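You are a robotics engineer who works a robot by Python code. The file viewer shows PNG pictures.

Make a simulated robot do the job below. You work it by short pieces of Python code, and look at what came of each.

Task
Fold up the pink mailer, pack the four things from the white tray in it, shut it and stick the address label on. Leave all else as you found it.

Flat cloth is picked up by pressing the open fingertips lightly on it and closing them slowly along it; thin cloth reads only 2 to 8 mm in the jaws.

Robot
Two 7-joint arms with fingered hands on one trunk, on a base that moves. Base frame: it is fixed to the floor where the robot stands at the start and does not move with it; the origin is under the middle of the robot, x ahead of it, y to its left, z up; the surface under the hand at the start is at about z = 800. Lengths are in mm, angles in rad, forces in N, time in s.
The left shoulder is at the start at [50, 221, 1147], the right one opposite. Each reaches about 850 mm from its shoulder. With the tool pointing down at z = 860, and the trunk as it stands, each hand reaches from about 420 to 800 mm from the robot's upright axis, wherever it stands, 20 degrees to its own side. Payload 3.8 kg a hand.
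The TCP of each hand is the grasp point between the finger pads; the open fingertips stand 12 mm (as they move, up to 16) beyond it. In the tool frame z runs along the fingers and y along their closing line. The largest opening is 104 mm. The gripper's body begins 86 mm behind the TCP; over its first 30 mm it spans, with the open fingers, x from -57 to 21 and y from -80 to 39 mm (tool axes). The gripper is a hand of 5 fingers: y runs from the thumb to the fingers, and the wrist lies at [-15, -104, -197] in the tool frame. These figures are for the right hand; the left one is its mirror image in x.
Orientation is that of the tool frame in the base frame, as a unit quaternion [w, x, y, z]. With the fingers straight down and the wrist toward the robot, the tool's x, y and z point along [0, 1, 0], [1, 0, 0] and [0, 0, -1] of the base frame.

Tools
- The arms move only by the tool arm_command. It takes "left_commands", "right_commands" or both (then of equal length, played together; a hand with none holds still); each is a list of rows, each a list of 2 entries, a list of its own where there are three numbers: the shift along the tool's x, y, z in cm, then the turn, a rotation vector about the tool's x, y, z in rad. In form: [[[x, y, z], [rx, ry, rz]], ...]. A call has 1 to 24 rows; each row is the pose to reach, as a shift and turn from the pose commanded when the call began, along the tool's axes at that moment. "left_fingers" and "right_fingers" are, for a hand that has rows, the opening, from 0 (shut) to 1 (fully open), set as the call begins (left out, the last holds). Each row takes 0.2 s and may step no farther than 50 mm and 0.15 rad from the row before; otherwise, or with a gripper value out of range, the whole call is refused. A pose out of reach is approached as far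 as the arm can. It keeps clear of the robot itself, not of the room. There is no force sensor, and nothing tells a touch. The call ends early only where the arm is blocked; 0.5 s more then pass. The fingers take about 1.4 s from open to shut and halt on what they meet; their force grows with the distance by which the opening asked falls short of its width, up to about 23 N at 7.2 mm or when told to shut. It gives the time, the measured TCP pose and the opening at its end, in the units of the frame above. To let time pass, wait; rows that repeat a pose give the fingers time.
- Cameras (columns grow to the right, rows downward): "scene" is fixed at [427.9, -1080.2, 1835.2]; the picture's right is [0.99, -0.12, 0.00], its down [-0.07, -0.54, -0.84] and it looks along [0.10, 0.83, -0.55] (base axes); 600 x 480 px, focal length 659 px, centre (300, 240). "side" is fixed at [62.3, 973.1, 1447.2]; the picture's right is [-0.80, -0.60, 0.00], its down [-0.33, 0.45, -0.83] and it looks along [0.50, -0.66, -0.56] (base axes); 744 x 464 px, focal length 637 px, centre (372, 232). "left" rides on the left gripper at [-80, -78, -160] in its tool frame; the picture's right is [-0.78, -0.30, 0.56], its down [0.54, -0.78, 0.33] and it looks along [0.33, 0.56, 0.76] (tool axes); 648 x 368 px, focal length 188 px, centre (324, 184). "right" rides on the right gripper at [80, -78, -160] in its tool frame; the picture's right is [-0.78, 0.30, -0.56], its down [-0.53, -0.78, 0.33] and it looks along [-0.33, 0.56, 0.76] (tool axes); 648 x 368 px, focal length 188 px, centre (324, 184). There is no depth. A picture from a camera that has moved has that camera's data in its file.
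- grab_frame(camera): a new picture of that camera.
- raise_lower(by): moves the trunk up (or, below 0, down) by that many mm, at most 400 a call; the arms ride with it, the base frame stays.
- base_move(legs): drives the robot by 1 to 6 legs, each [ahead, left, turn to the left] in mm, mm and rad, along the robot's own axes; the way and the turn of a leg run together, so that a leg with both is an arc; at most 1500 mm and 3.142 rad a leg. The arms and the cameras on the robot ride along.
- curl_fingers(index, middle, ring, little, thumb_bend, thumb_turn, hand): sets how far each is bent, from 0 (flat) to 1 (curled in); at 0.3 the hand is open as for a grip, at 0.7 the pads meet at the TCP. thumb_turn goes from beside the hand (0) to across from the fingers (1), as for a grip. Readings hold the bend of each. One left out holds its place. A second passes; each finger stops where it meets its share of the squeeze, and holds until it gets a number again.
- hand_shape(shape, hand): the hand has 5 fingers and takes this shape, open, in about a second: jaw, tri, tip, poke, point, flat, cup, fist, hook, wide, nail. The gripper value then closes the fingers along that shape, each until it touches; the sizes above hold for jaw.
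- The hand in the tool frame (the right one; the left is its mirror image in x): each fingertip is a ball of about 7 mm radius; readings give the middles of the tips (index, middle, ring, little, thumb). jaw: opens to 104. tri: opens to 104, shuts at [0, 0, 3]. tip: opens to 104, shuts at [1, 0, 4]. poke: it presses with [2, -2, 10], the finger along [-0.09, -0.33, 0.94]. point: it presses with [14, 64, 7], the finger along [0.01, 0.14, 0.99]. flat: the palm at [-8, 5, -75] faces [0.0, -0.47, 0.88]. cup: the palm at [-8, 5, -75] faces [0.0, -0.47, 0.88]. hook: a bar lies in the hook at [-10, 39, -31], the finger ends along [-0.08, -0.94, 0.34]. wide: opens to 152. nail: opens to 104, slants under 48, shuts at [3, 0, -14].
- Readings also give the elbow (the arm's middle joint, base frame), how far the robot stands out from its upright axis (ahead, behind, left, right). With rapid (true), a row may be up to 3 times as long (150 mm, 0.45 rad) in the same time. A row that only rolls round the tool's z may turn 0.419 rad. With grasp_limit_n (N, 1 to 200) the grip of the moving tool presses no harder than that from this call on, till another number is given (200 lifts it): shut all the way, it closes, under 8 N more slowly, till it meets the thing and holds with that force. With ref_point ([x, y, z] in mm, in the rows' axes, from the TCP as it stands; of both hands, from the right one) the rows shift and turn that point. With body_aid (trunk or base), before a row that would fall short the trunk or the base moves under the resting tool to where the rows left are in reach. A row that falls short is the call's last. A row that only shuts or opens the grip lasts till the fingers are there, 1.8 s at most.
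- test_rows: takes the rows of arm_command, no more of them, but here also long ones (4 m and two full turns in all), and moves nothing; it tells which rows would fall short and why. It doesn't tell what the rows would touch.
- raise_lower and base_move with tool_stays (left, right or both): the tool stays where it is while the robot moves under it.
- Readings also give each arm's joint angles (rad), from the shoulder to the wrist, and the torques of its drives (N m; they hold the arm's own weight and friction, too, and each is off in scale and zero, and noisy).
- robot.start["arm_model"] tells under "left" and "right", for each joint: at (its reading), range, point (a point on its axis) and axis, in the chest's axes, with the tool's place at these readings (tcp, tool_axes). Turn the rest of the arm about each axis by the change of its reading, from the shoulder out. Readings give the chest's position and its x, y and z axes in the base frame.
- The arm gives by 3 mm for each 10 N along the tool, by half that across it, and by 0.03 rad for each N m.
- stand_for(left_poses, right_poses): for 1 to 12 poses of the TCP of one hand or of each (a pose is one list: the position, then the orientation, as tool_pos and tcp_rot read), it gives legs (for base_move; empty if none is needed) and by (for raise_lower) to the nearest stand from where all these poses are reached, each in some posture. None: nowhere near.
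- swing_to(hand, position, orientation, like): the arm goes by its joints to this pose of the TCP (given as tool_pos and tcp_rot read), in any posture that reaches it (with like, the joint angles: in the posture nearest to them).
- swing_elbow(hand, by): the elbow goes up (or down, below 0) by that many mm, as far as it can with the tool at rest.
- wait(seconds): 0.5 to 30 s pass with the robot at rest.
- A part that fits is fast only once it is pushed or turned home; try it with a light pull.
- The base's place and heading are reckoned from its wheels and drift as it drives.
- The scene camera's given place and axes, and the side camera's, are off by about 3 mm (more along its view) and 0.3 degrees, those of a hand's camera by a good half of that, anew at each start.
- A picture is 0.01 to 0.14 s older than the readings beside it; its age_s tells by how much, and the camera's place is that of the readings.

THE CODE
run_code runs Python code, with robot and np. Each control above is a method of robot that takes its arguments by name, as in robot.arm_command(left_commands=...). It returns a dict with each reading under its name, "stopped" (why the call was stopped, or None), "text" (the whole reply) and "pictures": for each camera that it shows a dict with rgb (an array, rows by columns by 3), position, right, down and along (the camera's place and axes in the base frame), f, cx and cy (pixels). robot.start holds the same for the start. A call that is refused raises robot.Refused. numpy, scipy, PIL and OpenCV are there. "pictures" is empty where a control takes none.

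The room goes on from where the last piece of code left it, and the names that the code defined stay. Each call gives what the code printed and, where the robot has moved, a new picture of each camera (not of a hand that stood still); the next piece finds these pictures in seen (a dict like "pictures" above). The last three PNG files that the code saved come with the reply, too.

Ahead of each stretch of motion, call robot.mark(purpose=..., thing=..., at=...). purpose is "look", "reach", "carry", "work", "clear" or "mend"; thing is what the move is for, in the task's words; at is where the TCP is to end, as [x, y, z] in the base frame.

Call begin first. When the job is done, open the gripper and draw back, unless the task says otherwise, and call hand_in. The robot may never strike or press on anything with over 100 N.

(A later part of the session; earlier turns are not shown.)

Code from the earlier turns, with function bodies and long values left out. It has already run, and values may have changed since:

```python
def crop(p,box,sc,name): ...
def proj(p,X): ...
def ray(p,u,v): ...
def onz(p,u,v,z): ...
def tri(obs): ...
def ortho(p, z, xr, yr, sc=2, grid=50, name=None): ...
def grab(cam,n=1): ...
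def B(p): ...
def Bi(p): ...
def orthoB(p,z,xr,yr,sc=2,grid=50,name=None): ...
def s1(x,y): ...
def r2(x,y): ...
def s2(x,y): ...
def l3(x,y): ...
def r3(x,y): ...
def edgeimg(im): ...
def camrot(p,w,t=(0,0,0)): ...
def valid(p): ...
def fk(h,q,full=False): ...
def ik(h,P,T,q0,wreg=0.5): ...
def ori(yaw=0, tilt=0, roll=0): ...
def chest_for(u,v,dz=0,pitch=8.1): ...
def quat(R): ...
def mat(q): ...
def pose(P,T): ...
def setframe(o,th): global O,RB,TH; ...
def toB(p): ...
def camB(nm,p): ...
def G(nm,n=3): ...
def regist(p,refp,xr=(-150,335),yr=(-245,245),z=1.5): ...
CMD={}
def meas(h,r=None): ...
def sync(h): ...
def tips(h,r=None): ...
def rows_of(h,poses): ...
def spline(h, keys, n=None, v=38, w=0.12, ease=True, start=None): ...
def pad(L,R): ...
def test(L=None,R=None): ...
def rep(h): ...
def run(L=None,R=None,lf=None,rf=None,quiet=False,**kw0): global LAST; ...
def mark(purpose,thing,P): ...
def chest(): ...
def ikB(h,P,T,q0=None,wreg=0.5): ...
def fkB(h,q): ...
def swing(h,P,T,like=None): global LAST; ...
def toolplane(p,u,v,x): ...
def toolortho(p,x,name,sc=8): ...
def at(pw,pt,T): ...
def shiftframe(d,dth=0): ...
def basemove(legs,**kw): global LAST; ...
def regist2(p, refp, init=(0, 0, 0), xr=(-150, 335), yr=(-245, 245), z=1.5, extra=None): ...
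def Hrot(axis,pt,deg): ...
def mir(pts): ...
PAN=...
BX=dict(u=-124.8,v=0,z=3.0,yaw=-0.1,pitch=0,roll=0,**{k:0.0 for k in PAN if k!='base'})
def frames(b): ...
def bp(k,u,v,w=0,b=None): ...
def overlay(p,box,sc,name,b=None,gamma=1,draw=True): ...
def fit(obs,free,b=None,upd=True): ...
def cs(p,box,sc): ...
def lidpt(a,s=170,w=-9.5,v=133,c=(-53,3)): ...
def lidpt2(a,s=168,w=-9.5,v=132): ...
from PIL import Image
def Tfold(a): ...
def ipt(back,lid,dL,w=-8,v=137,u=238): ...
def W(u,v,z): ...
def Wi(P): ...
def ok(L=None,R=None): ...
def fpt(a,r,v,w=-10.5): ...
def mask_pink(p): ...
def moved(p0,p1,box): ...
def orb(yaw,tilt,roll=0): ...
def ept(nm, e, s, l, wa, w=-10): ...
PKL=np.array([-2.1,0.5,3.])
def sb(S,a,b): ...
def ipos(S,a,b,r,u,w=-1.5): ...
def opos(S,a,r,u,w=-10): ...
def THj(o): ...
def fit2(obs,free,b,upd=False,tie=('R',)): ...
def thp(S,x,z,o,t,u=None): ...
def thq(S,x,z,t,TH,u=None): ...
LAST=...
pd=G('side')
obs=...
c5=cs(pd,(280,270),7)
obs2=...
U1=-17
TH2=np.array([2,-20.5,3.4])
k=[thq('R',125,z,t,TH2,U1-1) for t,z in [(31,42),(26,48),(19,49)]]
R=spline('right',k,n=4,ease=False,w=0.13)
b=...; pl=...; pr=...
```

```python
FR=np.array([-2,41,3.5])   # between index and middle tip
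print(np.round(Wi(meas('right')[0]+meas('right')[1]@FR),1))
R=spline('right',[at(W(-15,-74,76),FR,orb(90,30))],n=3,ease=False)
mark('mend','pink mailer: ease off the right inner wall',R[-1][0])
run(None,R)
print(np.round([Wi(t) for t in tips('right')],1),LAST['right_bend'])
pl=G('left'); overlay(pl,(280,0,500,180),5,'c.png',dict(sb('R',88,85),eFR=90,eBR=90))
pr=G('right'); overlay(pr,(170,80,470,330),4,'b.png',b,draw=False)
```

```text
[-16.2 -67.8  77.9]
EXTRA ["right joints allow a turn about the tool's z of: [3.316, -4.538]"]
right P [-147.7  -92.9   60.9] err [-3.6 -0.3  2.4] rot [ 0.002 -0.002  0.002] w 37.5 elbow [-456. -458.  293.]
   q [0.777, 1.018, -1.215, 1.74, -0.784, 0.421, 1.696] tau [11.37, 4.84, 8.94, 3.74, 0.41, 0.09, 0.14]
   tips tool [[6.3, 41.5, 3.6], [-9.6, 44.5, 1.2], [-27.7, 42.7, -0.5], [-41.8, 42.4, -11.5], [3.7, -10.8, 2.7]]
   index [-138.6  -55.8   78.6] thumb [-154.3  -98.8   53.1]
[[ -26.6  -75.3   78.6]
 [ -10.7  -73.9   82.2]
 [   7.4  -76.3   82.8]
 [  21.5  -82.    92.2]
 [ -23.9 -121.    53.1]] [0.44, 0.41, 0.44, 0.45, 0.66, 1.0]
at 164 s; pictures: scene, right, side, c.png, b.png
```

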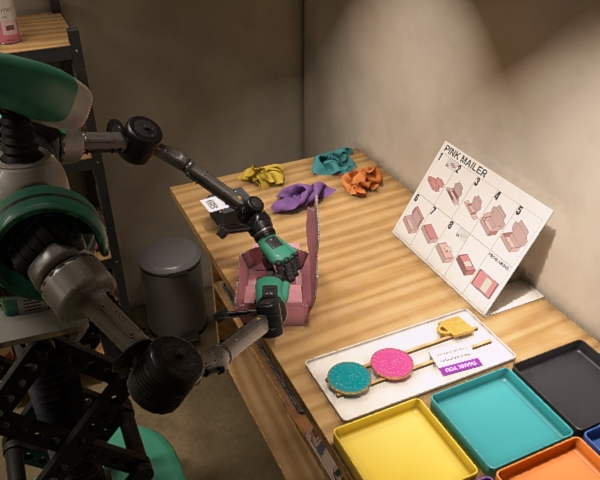

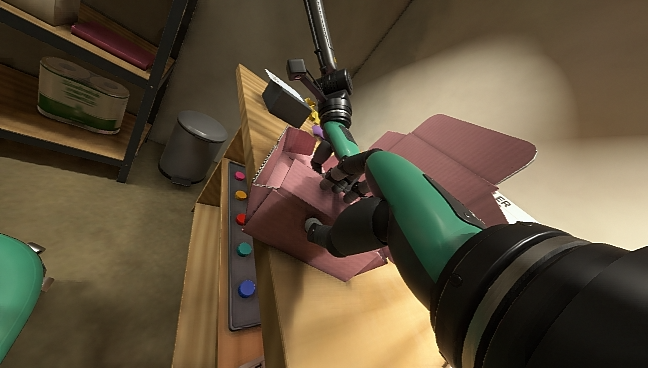

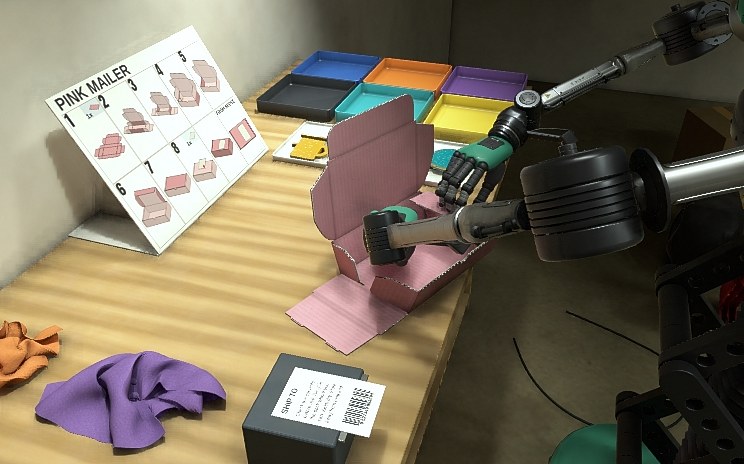

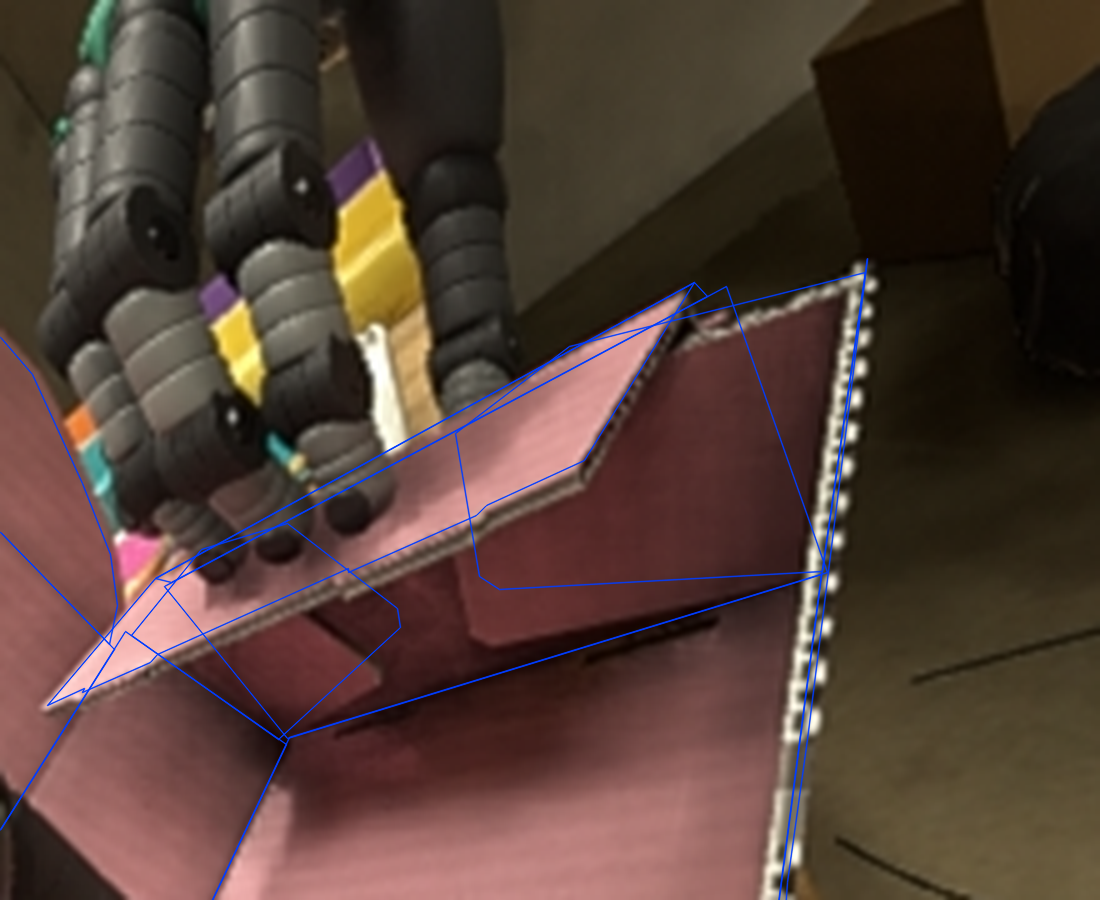

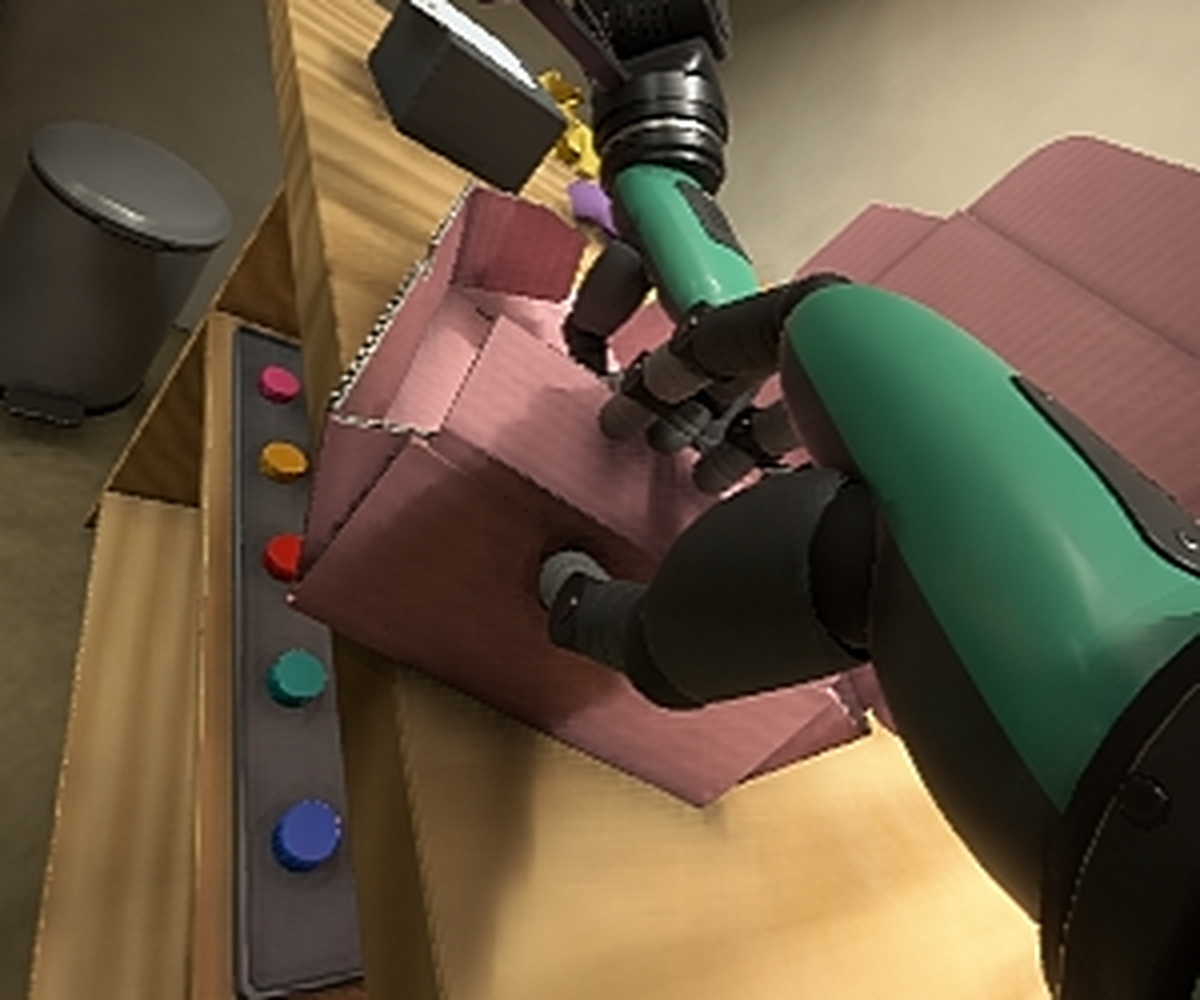

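```python
P0,T0=meas('left')
kL=[(P0+[0,0,25],T0),at(W(8,50,72),PKL,orb(-36,16)),(W(-12,100,88),orb(-8,11)),(W(-22,120,84),orb(5,9))]
L=spline('left',kL,v=30); print(len(L))
if ok(L):
    mark('reach','pink mailer: front wall and back left ear',kL[-1][0])
    run(L)
    LAST=robot.hand_shape(shape='wide',hand='left'); rep('left')
    b=dict(sb('R',91,85),eFR=105,eBR=105)
    ps=G('scene'); pd=G('side'); pl=G('left'); pr=G('right')
    overlay(pl,(0,0,648,368),2,'a.png',b)
    overlay(pd,(280,150,530,380),4.5,'b.png',b)
    overlay(ps,(200,160,360,360),6,'c.png',b)
    print(np.round([Wi(t) for t in tips('left')],1))
```

```text
12
EXTRA ["left joints allow a turn about the tool's z of: [0.349, -2.618]"]
left P [-58.3 121.1  84. ] err [-1.6 -0.5  0. ] rot [-0.005  0.005 -0.002] w 0.1 elbow [-339.  381.  472.]
   q [1.943, 0.648, -2.419, 1.813, 0.492, -0.517, 1.665] tau [15.71, -1.5, 4.66, -2.1, -0.77, -0.01, 0.05]
   tips tool [[-2.3, 1.0, 3.1], [8.6, -3.1, -46.7], [25.0, -8.1, -55.3], [36.9, -7.8, -61.9], [-6.3, -3.3, -41.1]]
   index [-57.7 118.4  81.1] thumb [-69.3 118.4 124.1]
left P [-58.4 121.1  83.8] err [-1.7 -0.5 -0.2] rot [-0.001  0.002 -0.004] w 146.5 elbow [-337.  379.  472.]
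   q [1.941, 0.648, -2.419, 1.812, 0.492, -0.515, 1.665] tau [16.35, -1.13, 4.75, -1.08, -1.0, -0.03, 0.16]
   tips tool [[-4.3, 81.3, -12.7], [11.3, 77.0, -9.7], [27.5, 77.4, -13.7], [46.5, 68.1, -27.8], [-0.6, -81.2, -11.5]]
   index [ 14.4  92.  109. ] thumb [-136.3  146.8   82.6]
[[  55.   121.1  109. ]
 [  50.   136.4  105.3]
 [  48.4  152.5  109.3]
 [  35.5  170.5  121.7]
 [-105.1  111.5   82.6]]
at 168 s; pictures: scene, left, side, a.png, b.png, c.png
```

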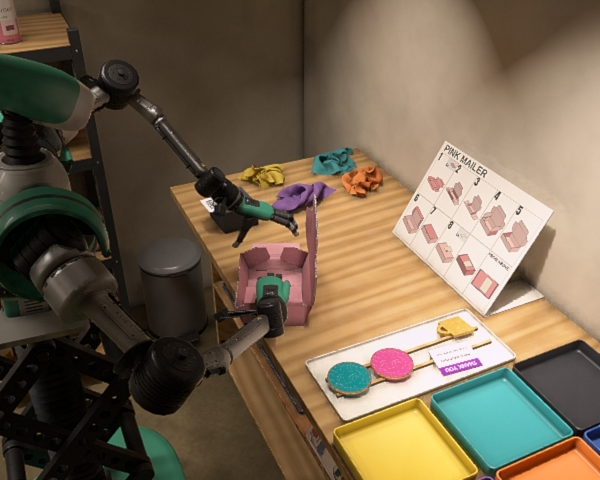

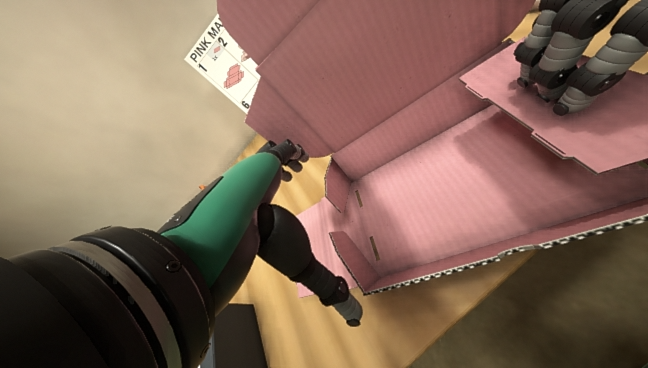

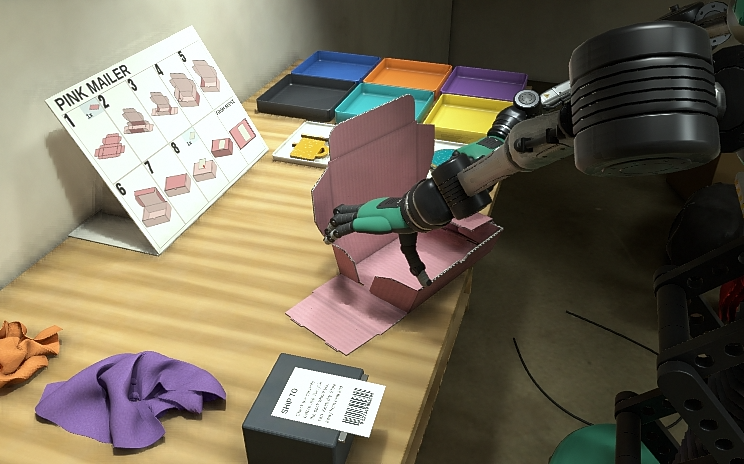

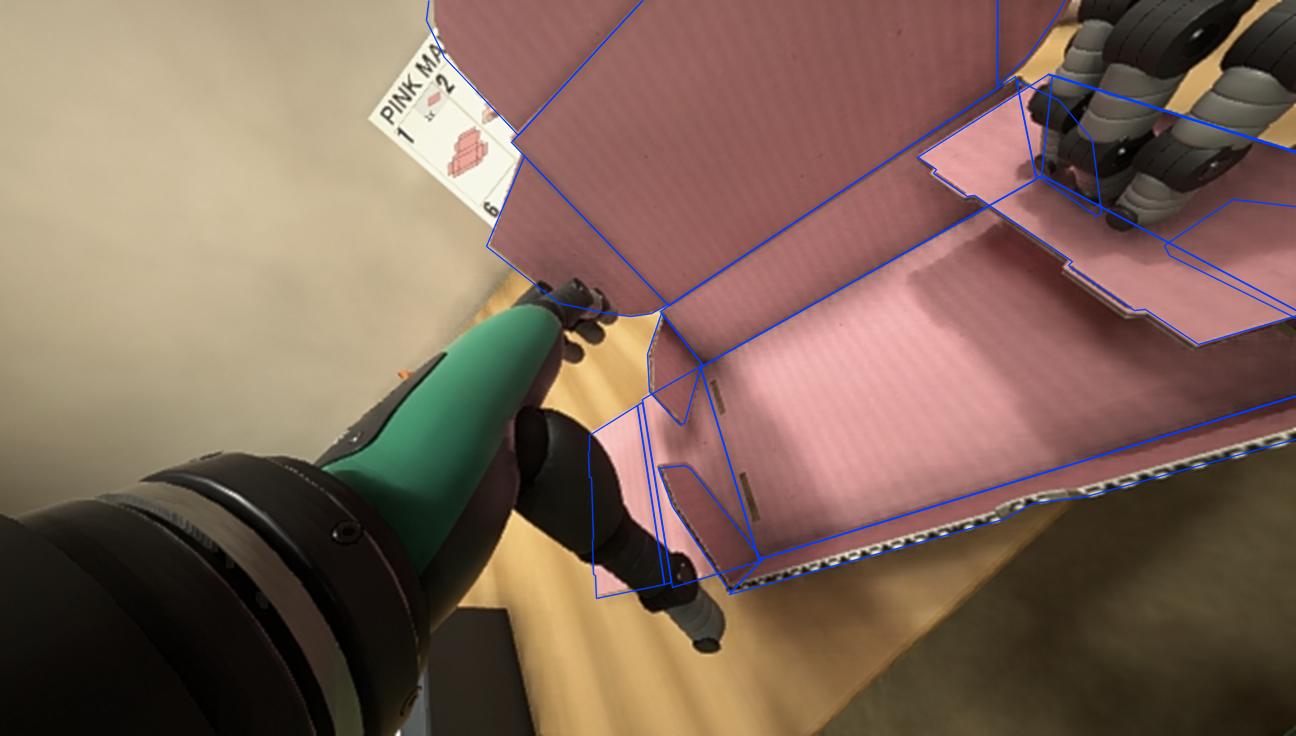

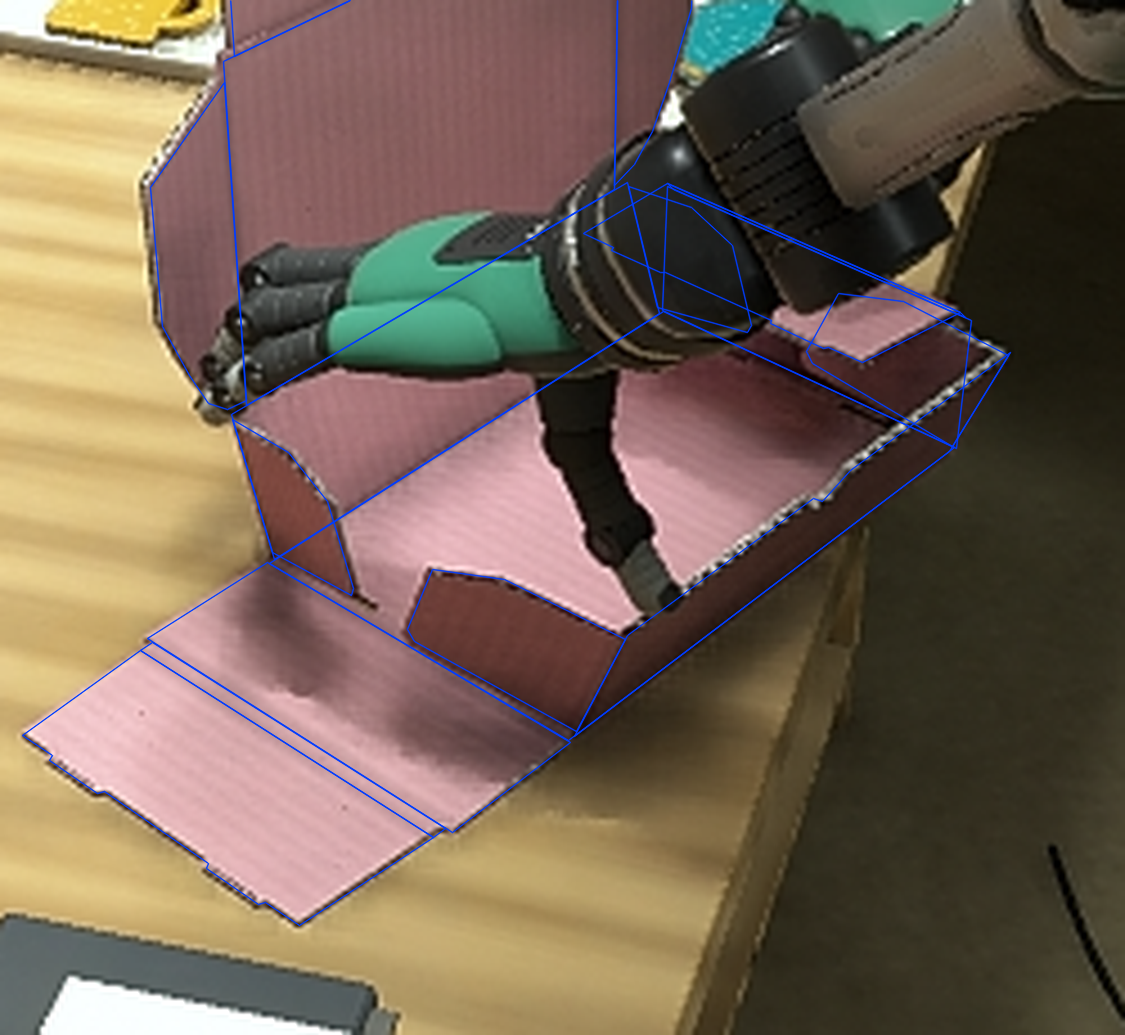

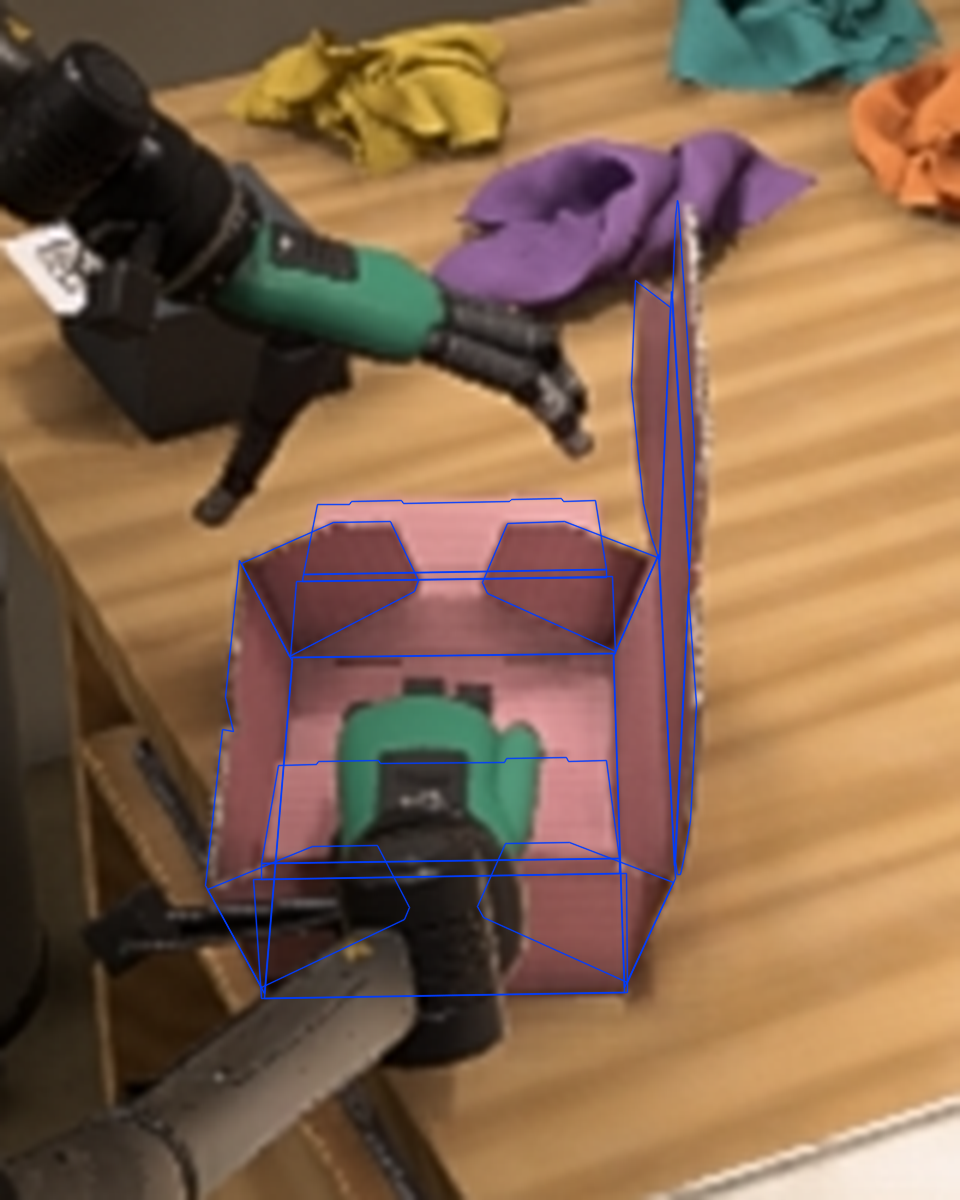

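```python
LAST=robot.wait(seconds=0.5) if False else LAST
IW=np.array([-5,82.5,-13.]); 
tgt=bp('eBL',72+54+7,113+40,-1.5); print(np.round(Wi(tgt),1))
Tw=orb(7,7.5)
k=[at(tgt+[1.5,0.3,12],IW,Tw),at(tgt+[1.5,0.3,0.5],IW,Tw)]
L=spline('left',k,n=4,v=14)
print(np.round(Wi(k[-1][0]+Tw@[0,-83,-12])))
if ok(L):
    run(L)
    ps=G('scene'); pd=G('side'); pl=G('left')
    overlay(pl,(200,100,440,350),4.5,'a.png',b)
    overlay(pd,(300,190,480,340),6,'b.png',b)
    overlay(ps,(220,190,330,290),9,'c.png',b)
    print(np.round([Wi(t) for t in tips('left')],1))
```

```text
[ 57.1 125.5  73.3]
[-105.  111.   51.]
EXTRA ["left joints allow a turn about the tool's z of: [0.524, -2.967]"]
left P [-56.7 121.1  50.2] err [-0.9 -1.8  0. ] rot [-0.004  0.002 -0.001] w 151.9 elbow [-336.  388.  424.]
   q [1.751, 0.688, -2.258, 1.744, 0.508, -0.581, 1.543] tau [15.9, -1.0, 5.01, -1.06, -0.98, 0.17, 0.15]
   tips tool [[-6.0, 82.3, -14.6], [11.4, 82.4, -13.4], [27.0, 83.7, -17.0], [45.0, 75.1, -34.5], [0.3, -84.4, -15.3]]
   index [18.  92.8 75.4] thumb [-138.8  145.8   54.4]
[[  58.   123.3   75.4]
 [  56.1  140.6   74.1]
 [  55.1  156.2   77.8]
 [  42.2  172.9   94. ]
 [-106.9  109.5   54.4]]
at 170 s; pictures: scene, left, side, a.png, b.png, c.png
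```

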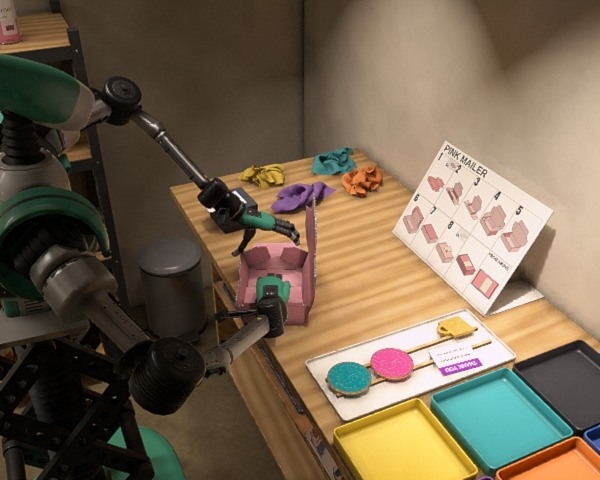

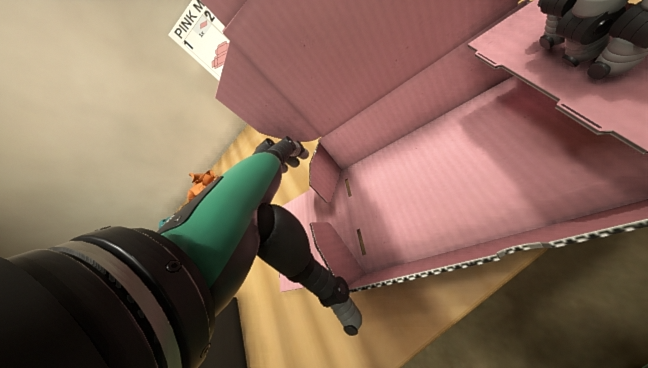

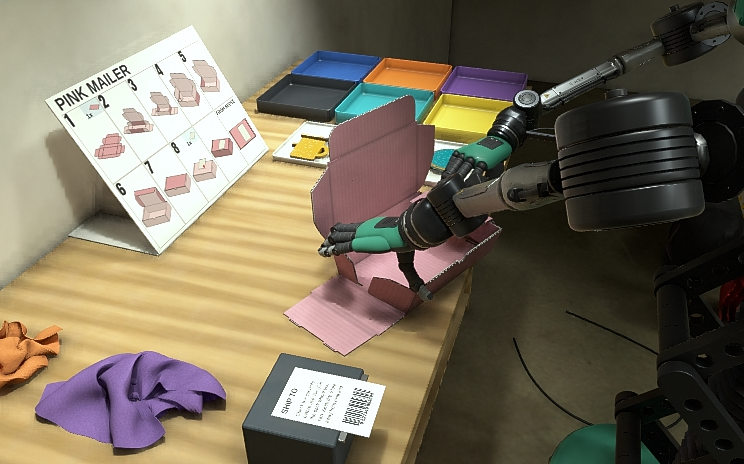

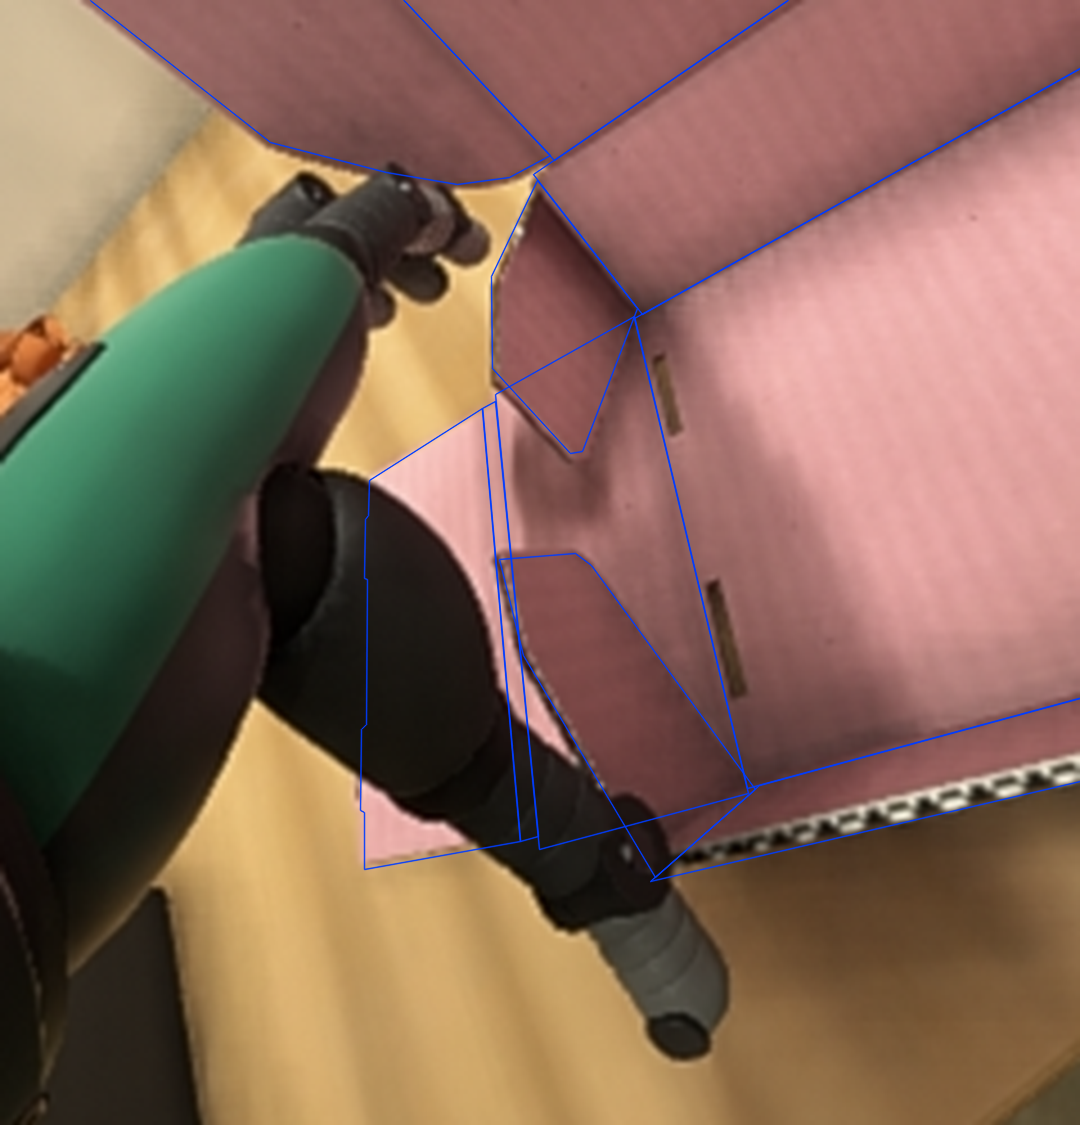

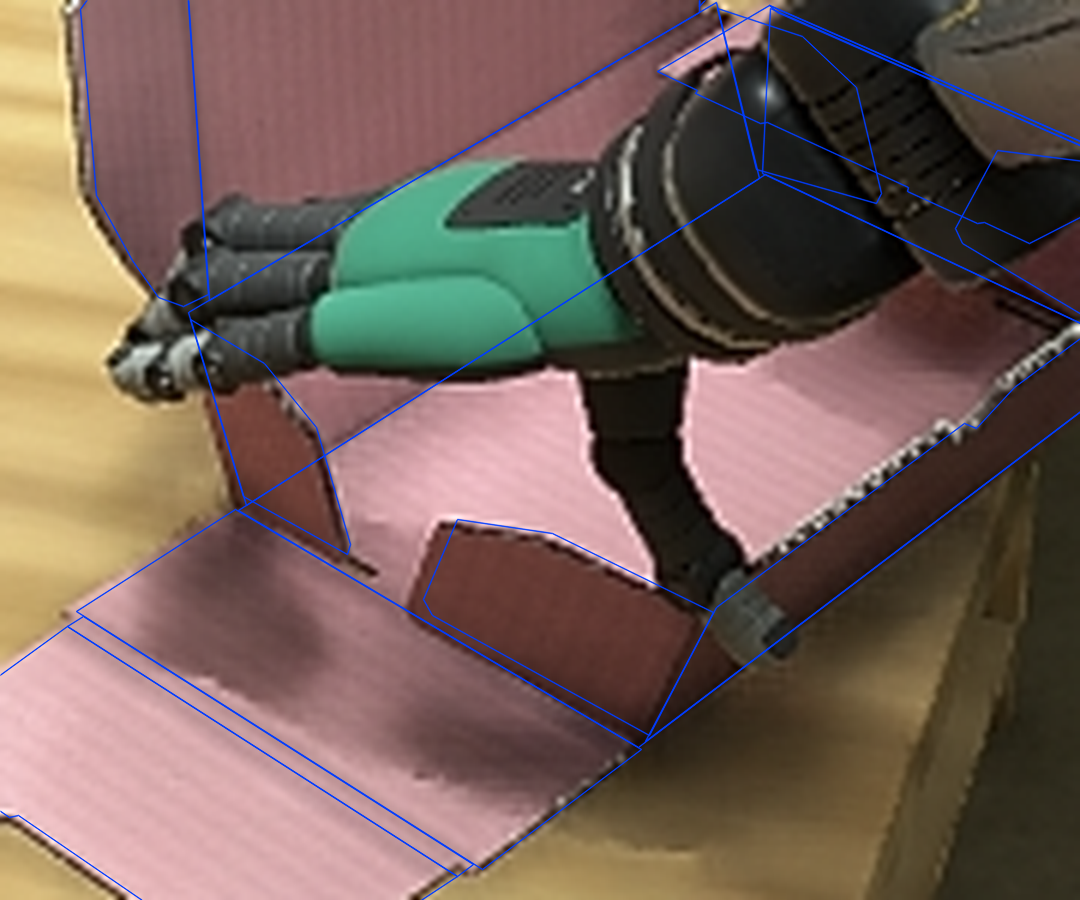

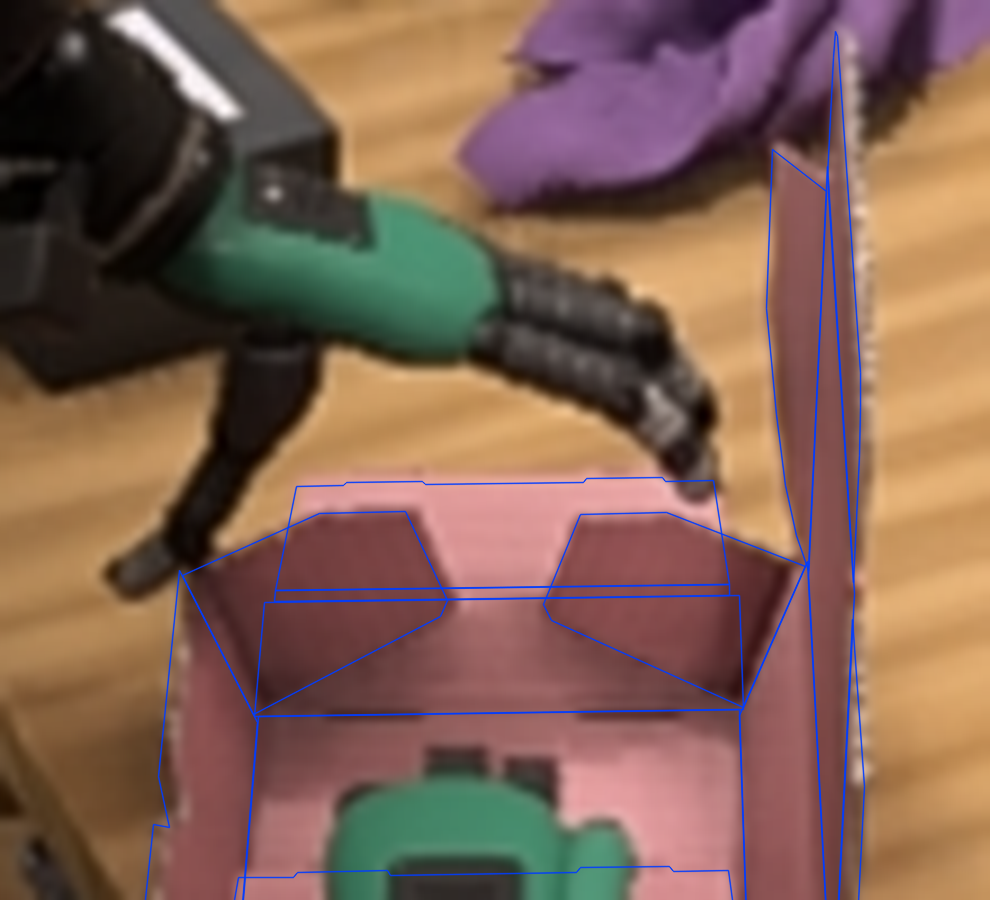

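```python
def T3(*a):
    r=tri(list(a)); return r
f=T3((pl,200+467/4.5,100+243/4.5),(ps,220+697/9,190+478/9)); e=T3((pl,200+493/4.5,100+285/4.5),(ps,220+665/9,190+520/9),(pd,300+268/6,190+382/6))
print(f,e)
f=f[0] if isinstance(f,tuple) else f; e=e[0] if isinstance(e,tuple) else e
print(np.round(Wi(f),1),np.round(Wi(e),1),np.round(Wi(bp('eBL',126,157)),1))
print(proj(pl,tips('left')[0]),[200+467/4.5,100+243/4.5],proj(ps,tips('left')[0]),[220+697/9,190+478/9])
```

```text
(array([21.24444742, 96.09330079, 76.73414195]), [array([-1.3, -0.5]), array([-0.2,  0.5])]) (array([11.74748487, 98.87093122, 64.70136624]), [array([0.8, 0.6]), array([-0.3, -0.1]), array([-0.8, -0.7])])
[ 59.6 127.6  76.7] [ 49.8 126.4  64.7] [ 50.7 125.1  68.2]
[306.05461458 153.23839346] [303.77777777777777, 154.0] [296.67343053 244.97096759] [297.44444444444446, 243.11111111111111]
at 170 s; pictures: none, as the robot has not moved
```

```python
ps=G('side');pc=G('scene');pl=G('left');pr=G('right')
overlay(ps,(280,80,530,380),3.5,'a.png',draw=False)
overlay(pc,(200,180,400,400),4.5,'b.png',draw=False)
Image.fromarray(np.vstack([pl['rgb'],pr['rgb']]).astype(np.uint8)).resize((1296,1472),Image.LANCZOS).save('c.png')
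for h in ['left','right']:
    rep(h); print(np.round([Wi(t) for t in tips(h)],1))
```

```text
left P [-56.7 121.1  50.2] err [-0.9 -1.8  0. ] rot [-0.004  0.002 -0.001] w 151.9 elbow [-336.  388.  424.]
   q [1.751, 0.688, -2.258, 1.744, 0.508, -0.581, 1.543] tau [15.9, -1.0, 5.01, -1.06, -0.98, 0.17, 0.15]
   tips tool [[-6.0, 82.3, -14.6], [11.4, 82.4, -13.4], [27.0, 83.7, -17.0], [45.0, 75.1, -34.5], [0.3, -84.4, -15.3]]
   index [18.  92.8 75.4] thumb [-138.8  145.8   54.4]
[[  58.   123.3   75.4]
 [  56.1  140.6   74.1]
 [  55.1  156.2   77.8]
 [  42.2  172.9   94. ]
 [-106.9  109.5   54.4]]
right P [-144.6  -93.5   60.1] err [-0.5 -0.9  1.6] rot [ 0.003 -0.001  0.004] w 36.8 elbow [-453. -458.  293.]
   q [0.785, 1.025, -1.218, 1.749, -0.787, 0.419, 1.707] tau [11.43, 4.56, 9.36, 2.86, 0.37, 0.0, 0.09]
   tips tool [[5.9, 40.9, 2.8], [-11.5, 43.7, 5.1], [-27.7, 42.7, -0.5], [-41.8, 42.4, -11.5], [3.9, -10.7, 2.6]]
   index [-135.6  -57.3   78.2] thumb [-151.4  -99.2   52.5]
[[ -23.2  -75.5   78.2]
 [  -5.8  -71.9   77.6]
 [  10.4  -75.5   82. ]
 [  24.5  -81.2   91.3]
 [ -21.  -120.3   52.5]]
at 170 s; pictures: a.png, b.png, c.png
```

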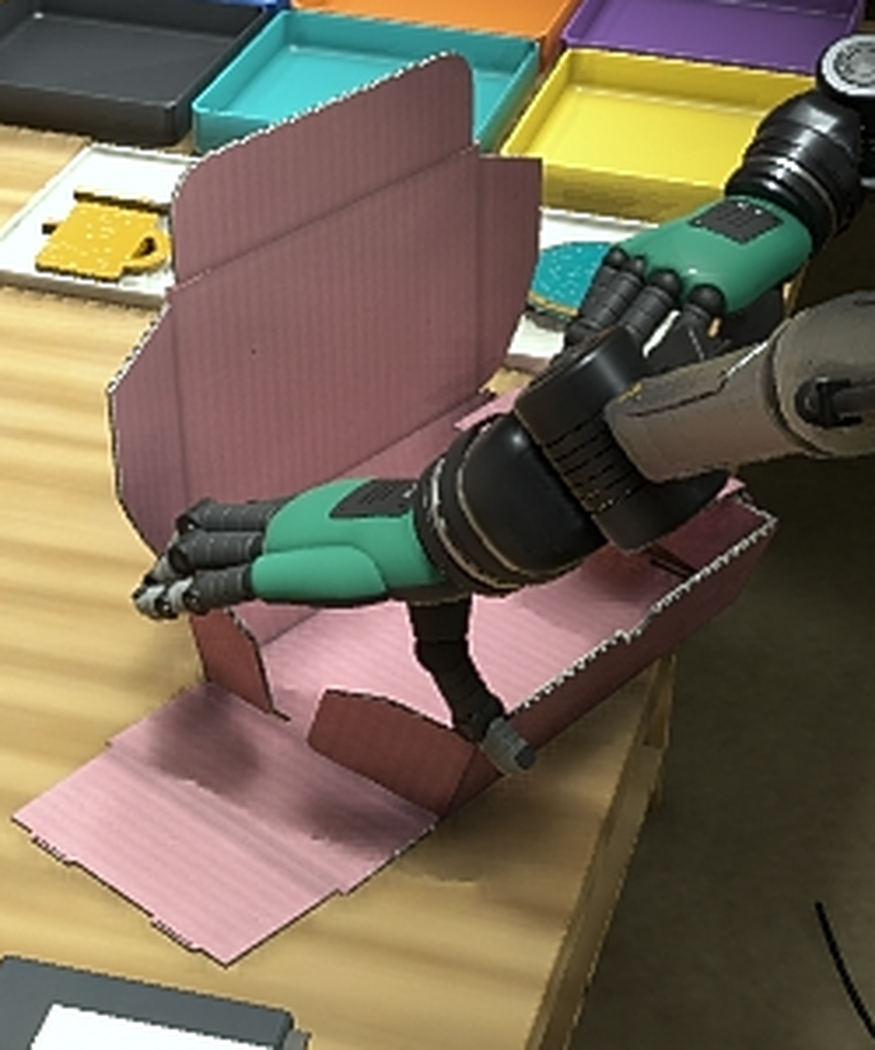

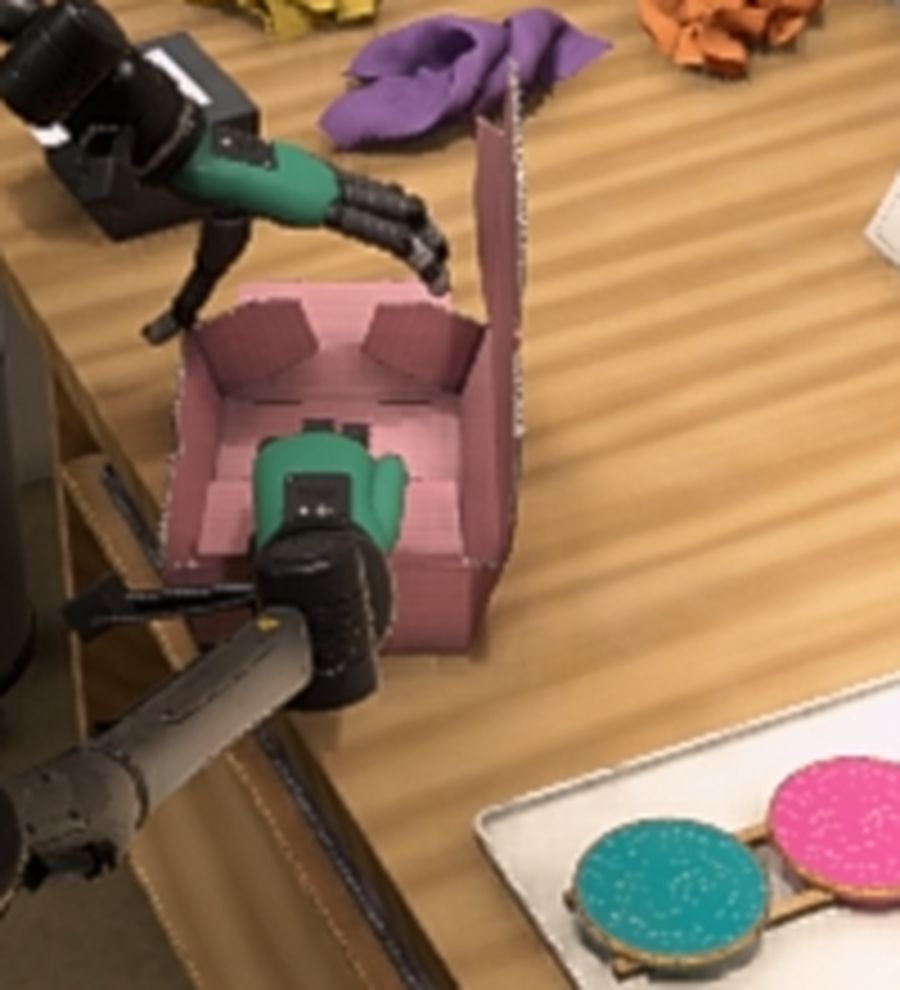

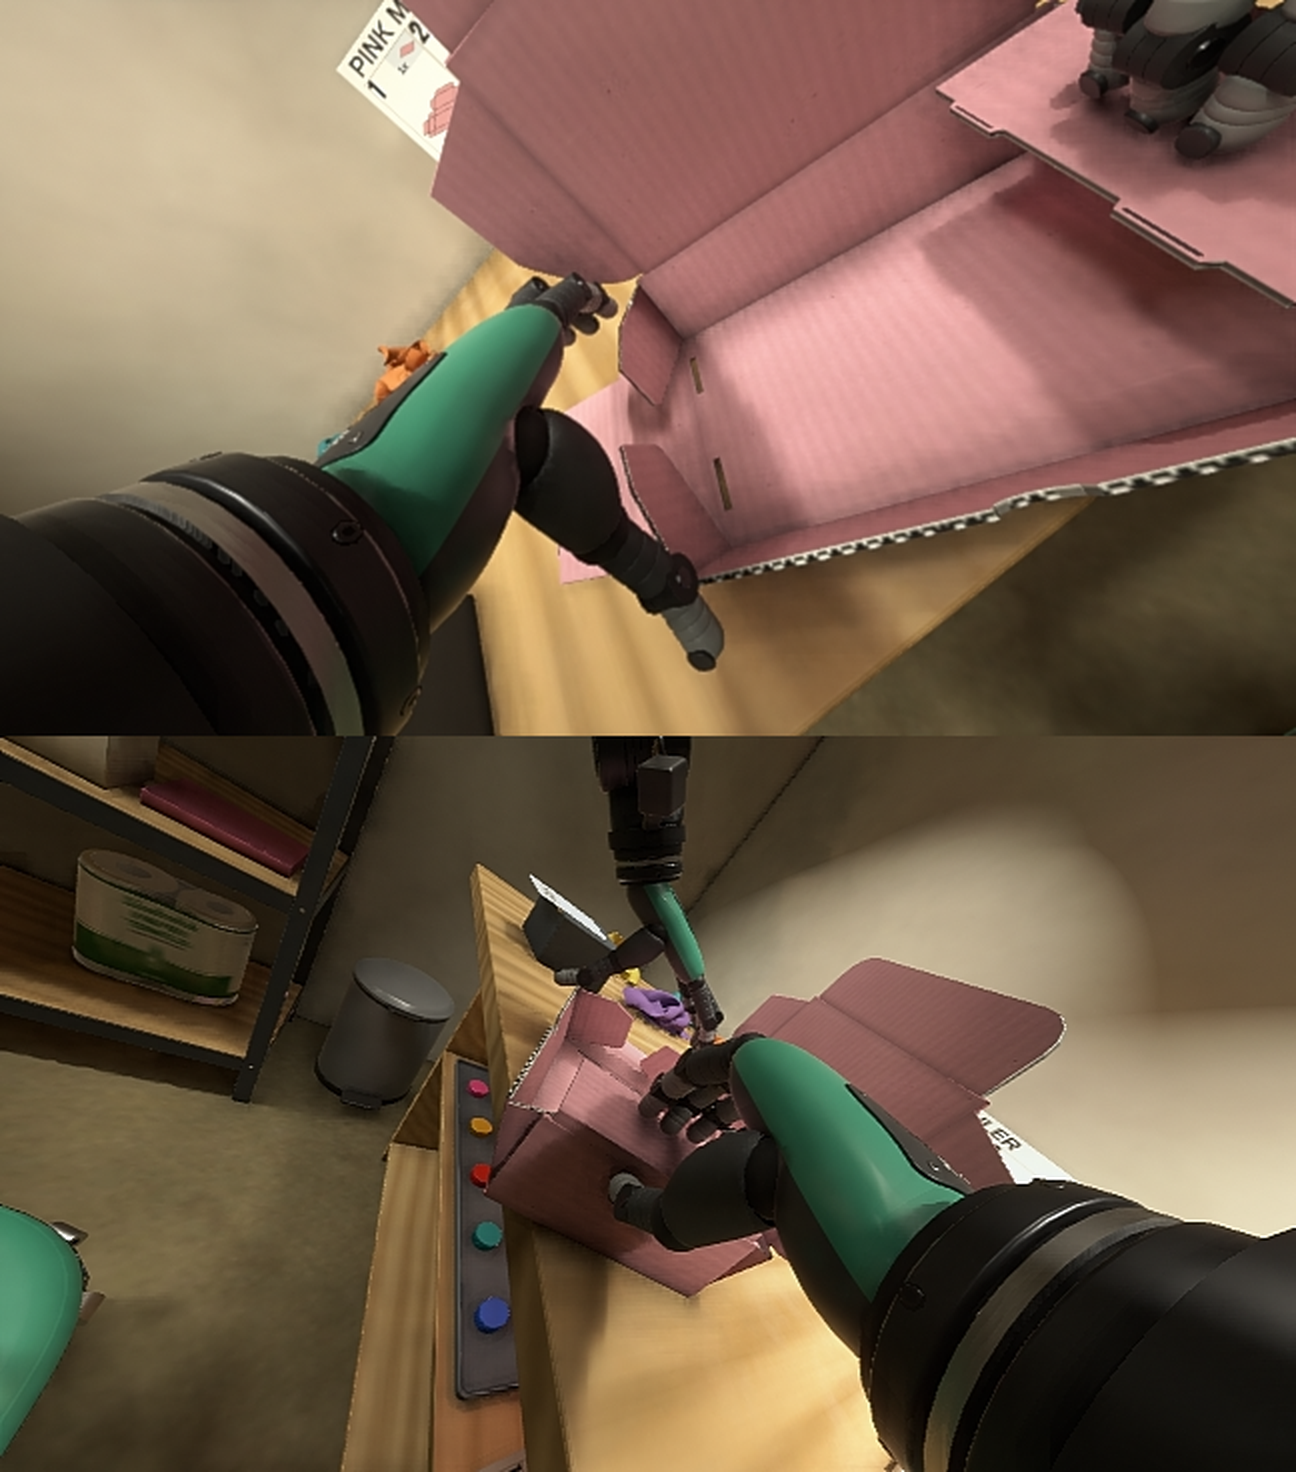

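```python
print(PAN['eBL'])
P,T=CMD['left']
mark('work','front and back walls of the pink mailer',P+[0,0,-1])
run(L=[(P+[0,0,-3],T),(P+[0,0,-5],T)],quiet=True)
print(np.round([Wi(t) for t in tips('left')],1))
run(L=[(P+[0,0,-3],T),(P+[0,0,-1.5],T),(P+[0,0,-1.5],T)],lf=0.85)
for h in ['left','right']: print(np.round([Wi(t) for t in tips(h)],1))
def look():
    global ps,pc,pl,pr
    ps=G('side');pc=G('scene');pl=G('left');pr=G('right')
    overlay(ps,(280,80,530,380),3.5,'a.png',draw=False)
    overlay(pc,(200,180,400,400),4.5,'b.png',draw=False)
    Image.fromarray(np.vstack([pl['rgb'],pr['rgb']]).astype(np.uint8)).resize((1296,1472),Image.LANCZOS).save('c.png')
look()
```

```text
('back', (1, 0, 0), (0, 113, 0), [(75, 113), (75, 176), (79, 180), (113, 180), (126, 157), (129, 113)])
EXTRA ["left joints allow a turn about the tool's z of: [0.524, -2.967]"]
[[  57.1  125.6   72.2]
 [  55.2  142.9   71. ]
 [  54.2  158.5   74.6]
 [  41.4  175.2   90.9]
 [-107.9  111.8   52.2]]
EXTRA ["left joints allow a turn about the tool's z of: [0.524, -2.967]"]
left P [-57.4 122.9  50.6] err [-1.6  0.   1.9] rot [-0.     0.004 -0.001] w 145.0 elbow [-340.  393.  416.]
   q [1.695, 0.712, -2.197, 1.738, 0.511, -0.597, 1.487] tau [14.96, -0.62, 5.12, -0.35, -1.01, 0.14, 0.24]
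   tips tool [[-6.7, 78.7, -10.8], [11.2, 78.0, -9.9], [26.6, 75.7, -8.8], [44.2, 70.9, -30.0], [0.1, -78.3, -9.8]]
   index [14.2 94.7 71.3] thumb [-133.   145.4   50.4]
[[  53.7  123.6   71.3]
 [  51.   141.3   70.3]
 [  47.   156.3   68.9]
 [  37.5  172.9   89.3]
 [-101.5  111.5   50.4]]
[[ -23.4  -75.6   77.3]
 [  -7.2  -80.4   76.3]
 [   9.6  -76.3   82.6]
 [  23.7  -82.1   92. ]
 [ -21.4 -123.    52.7]]
at 172 s; pictures: scene, left, side, a.png, b.png, c.png
```

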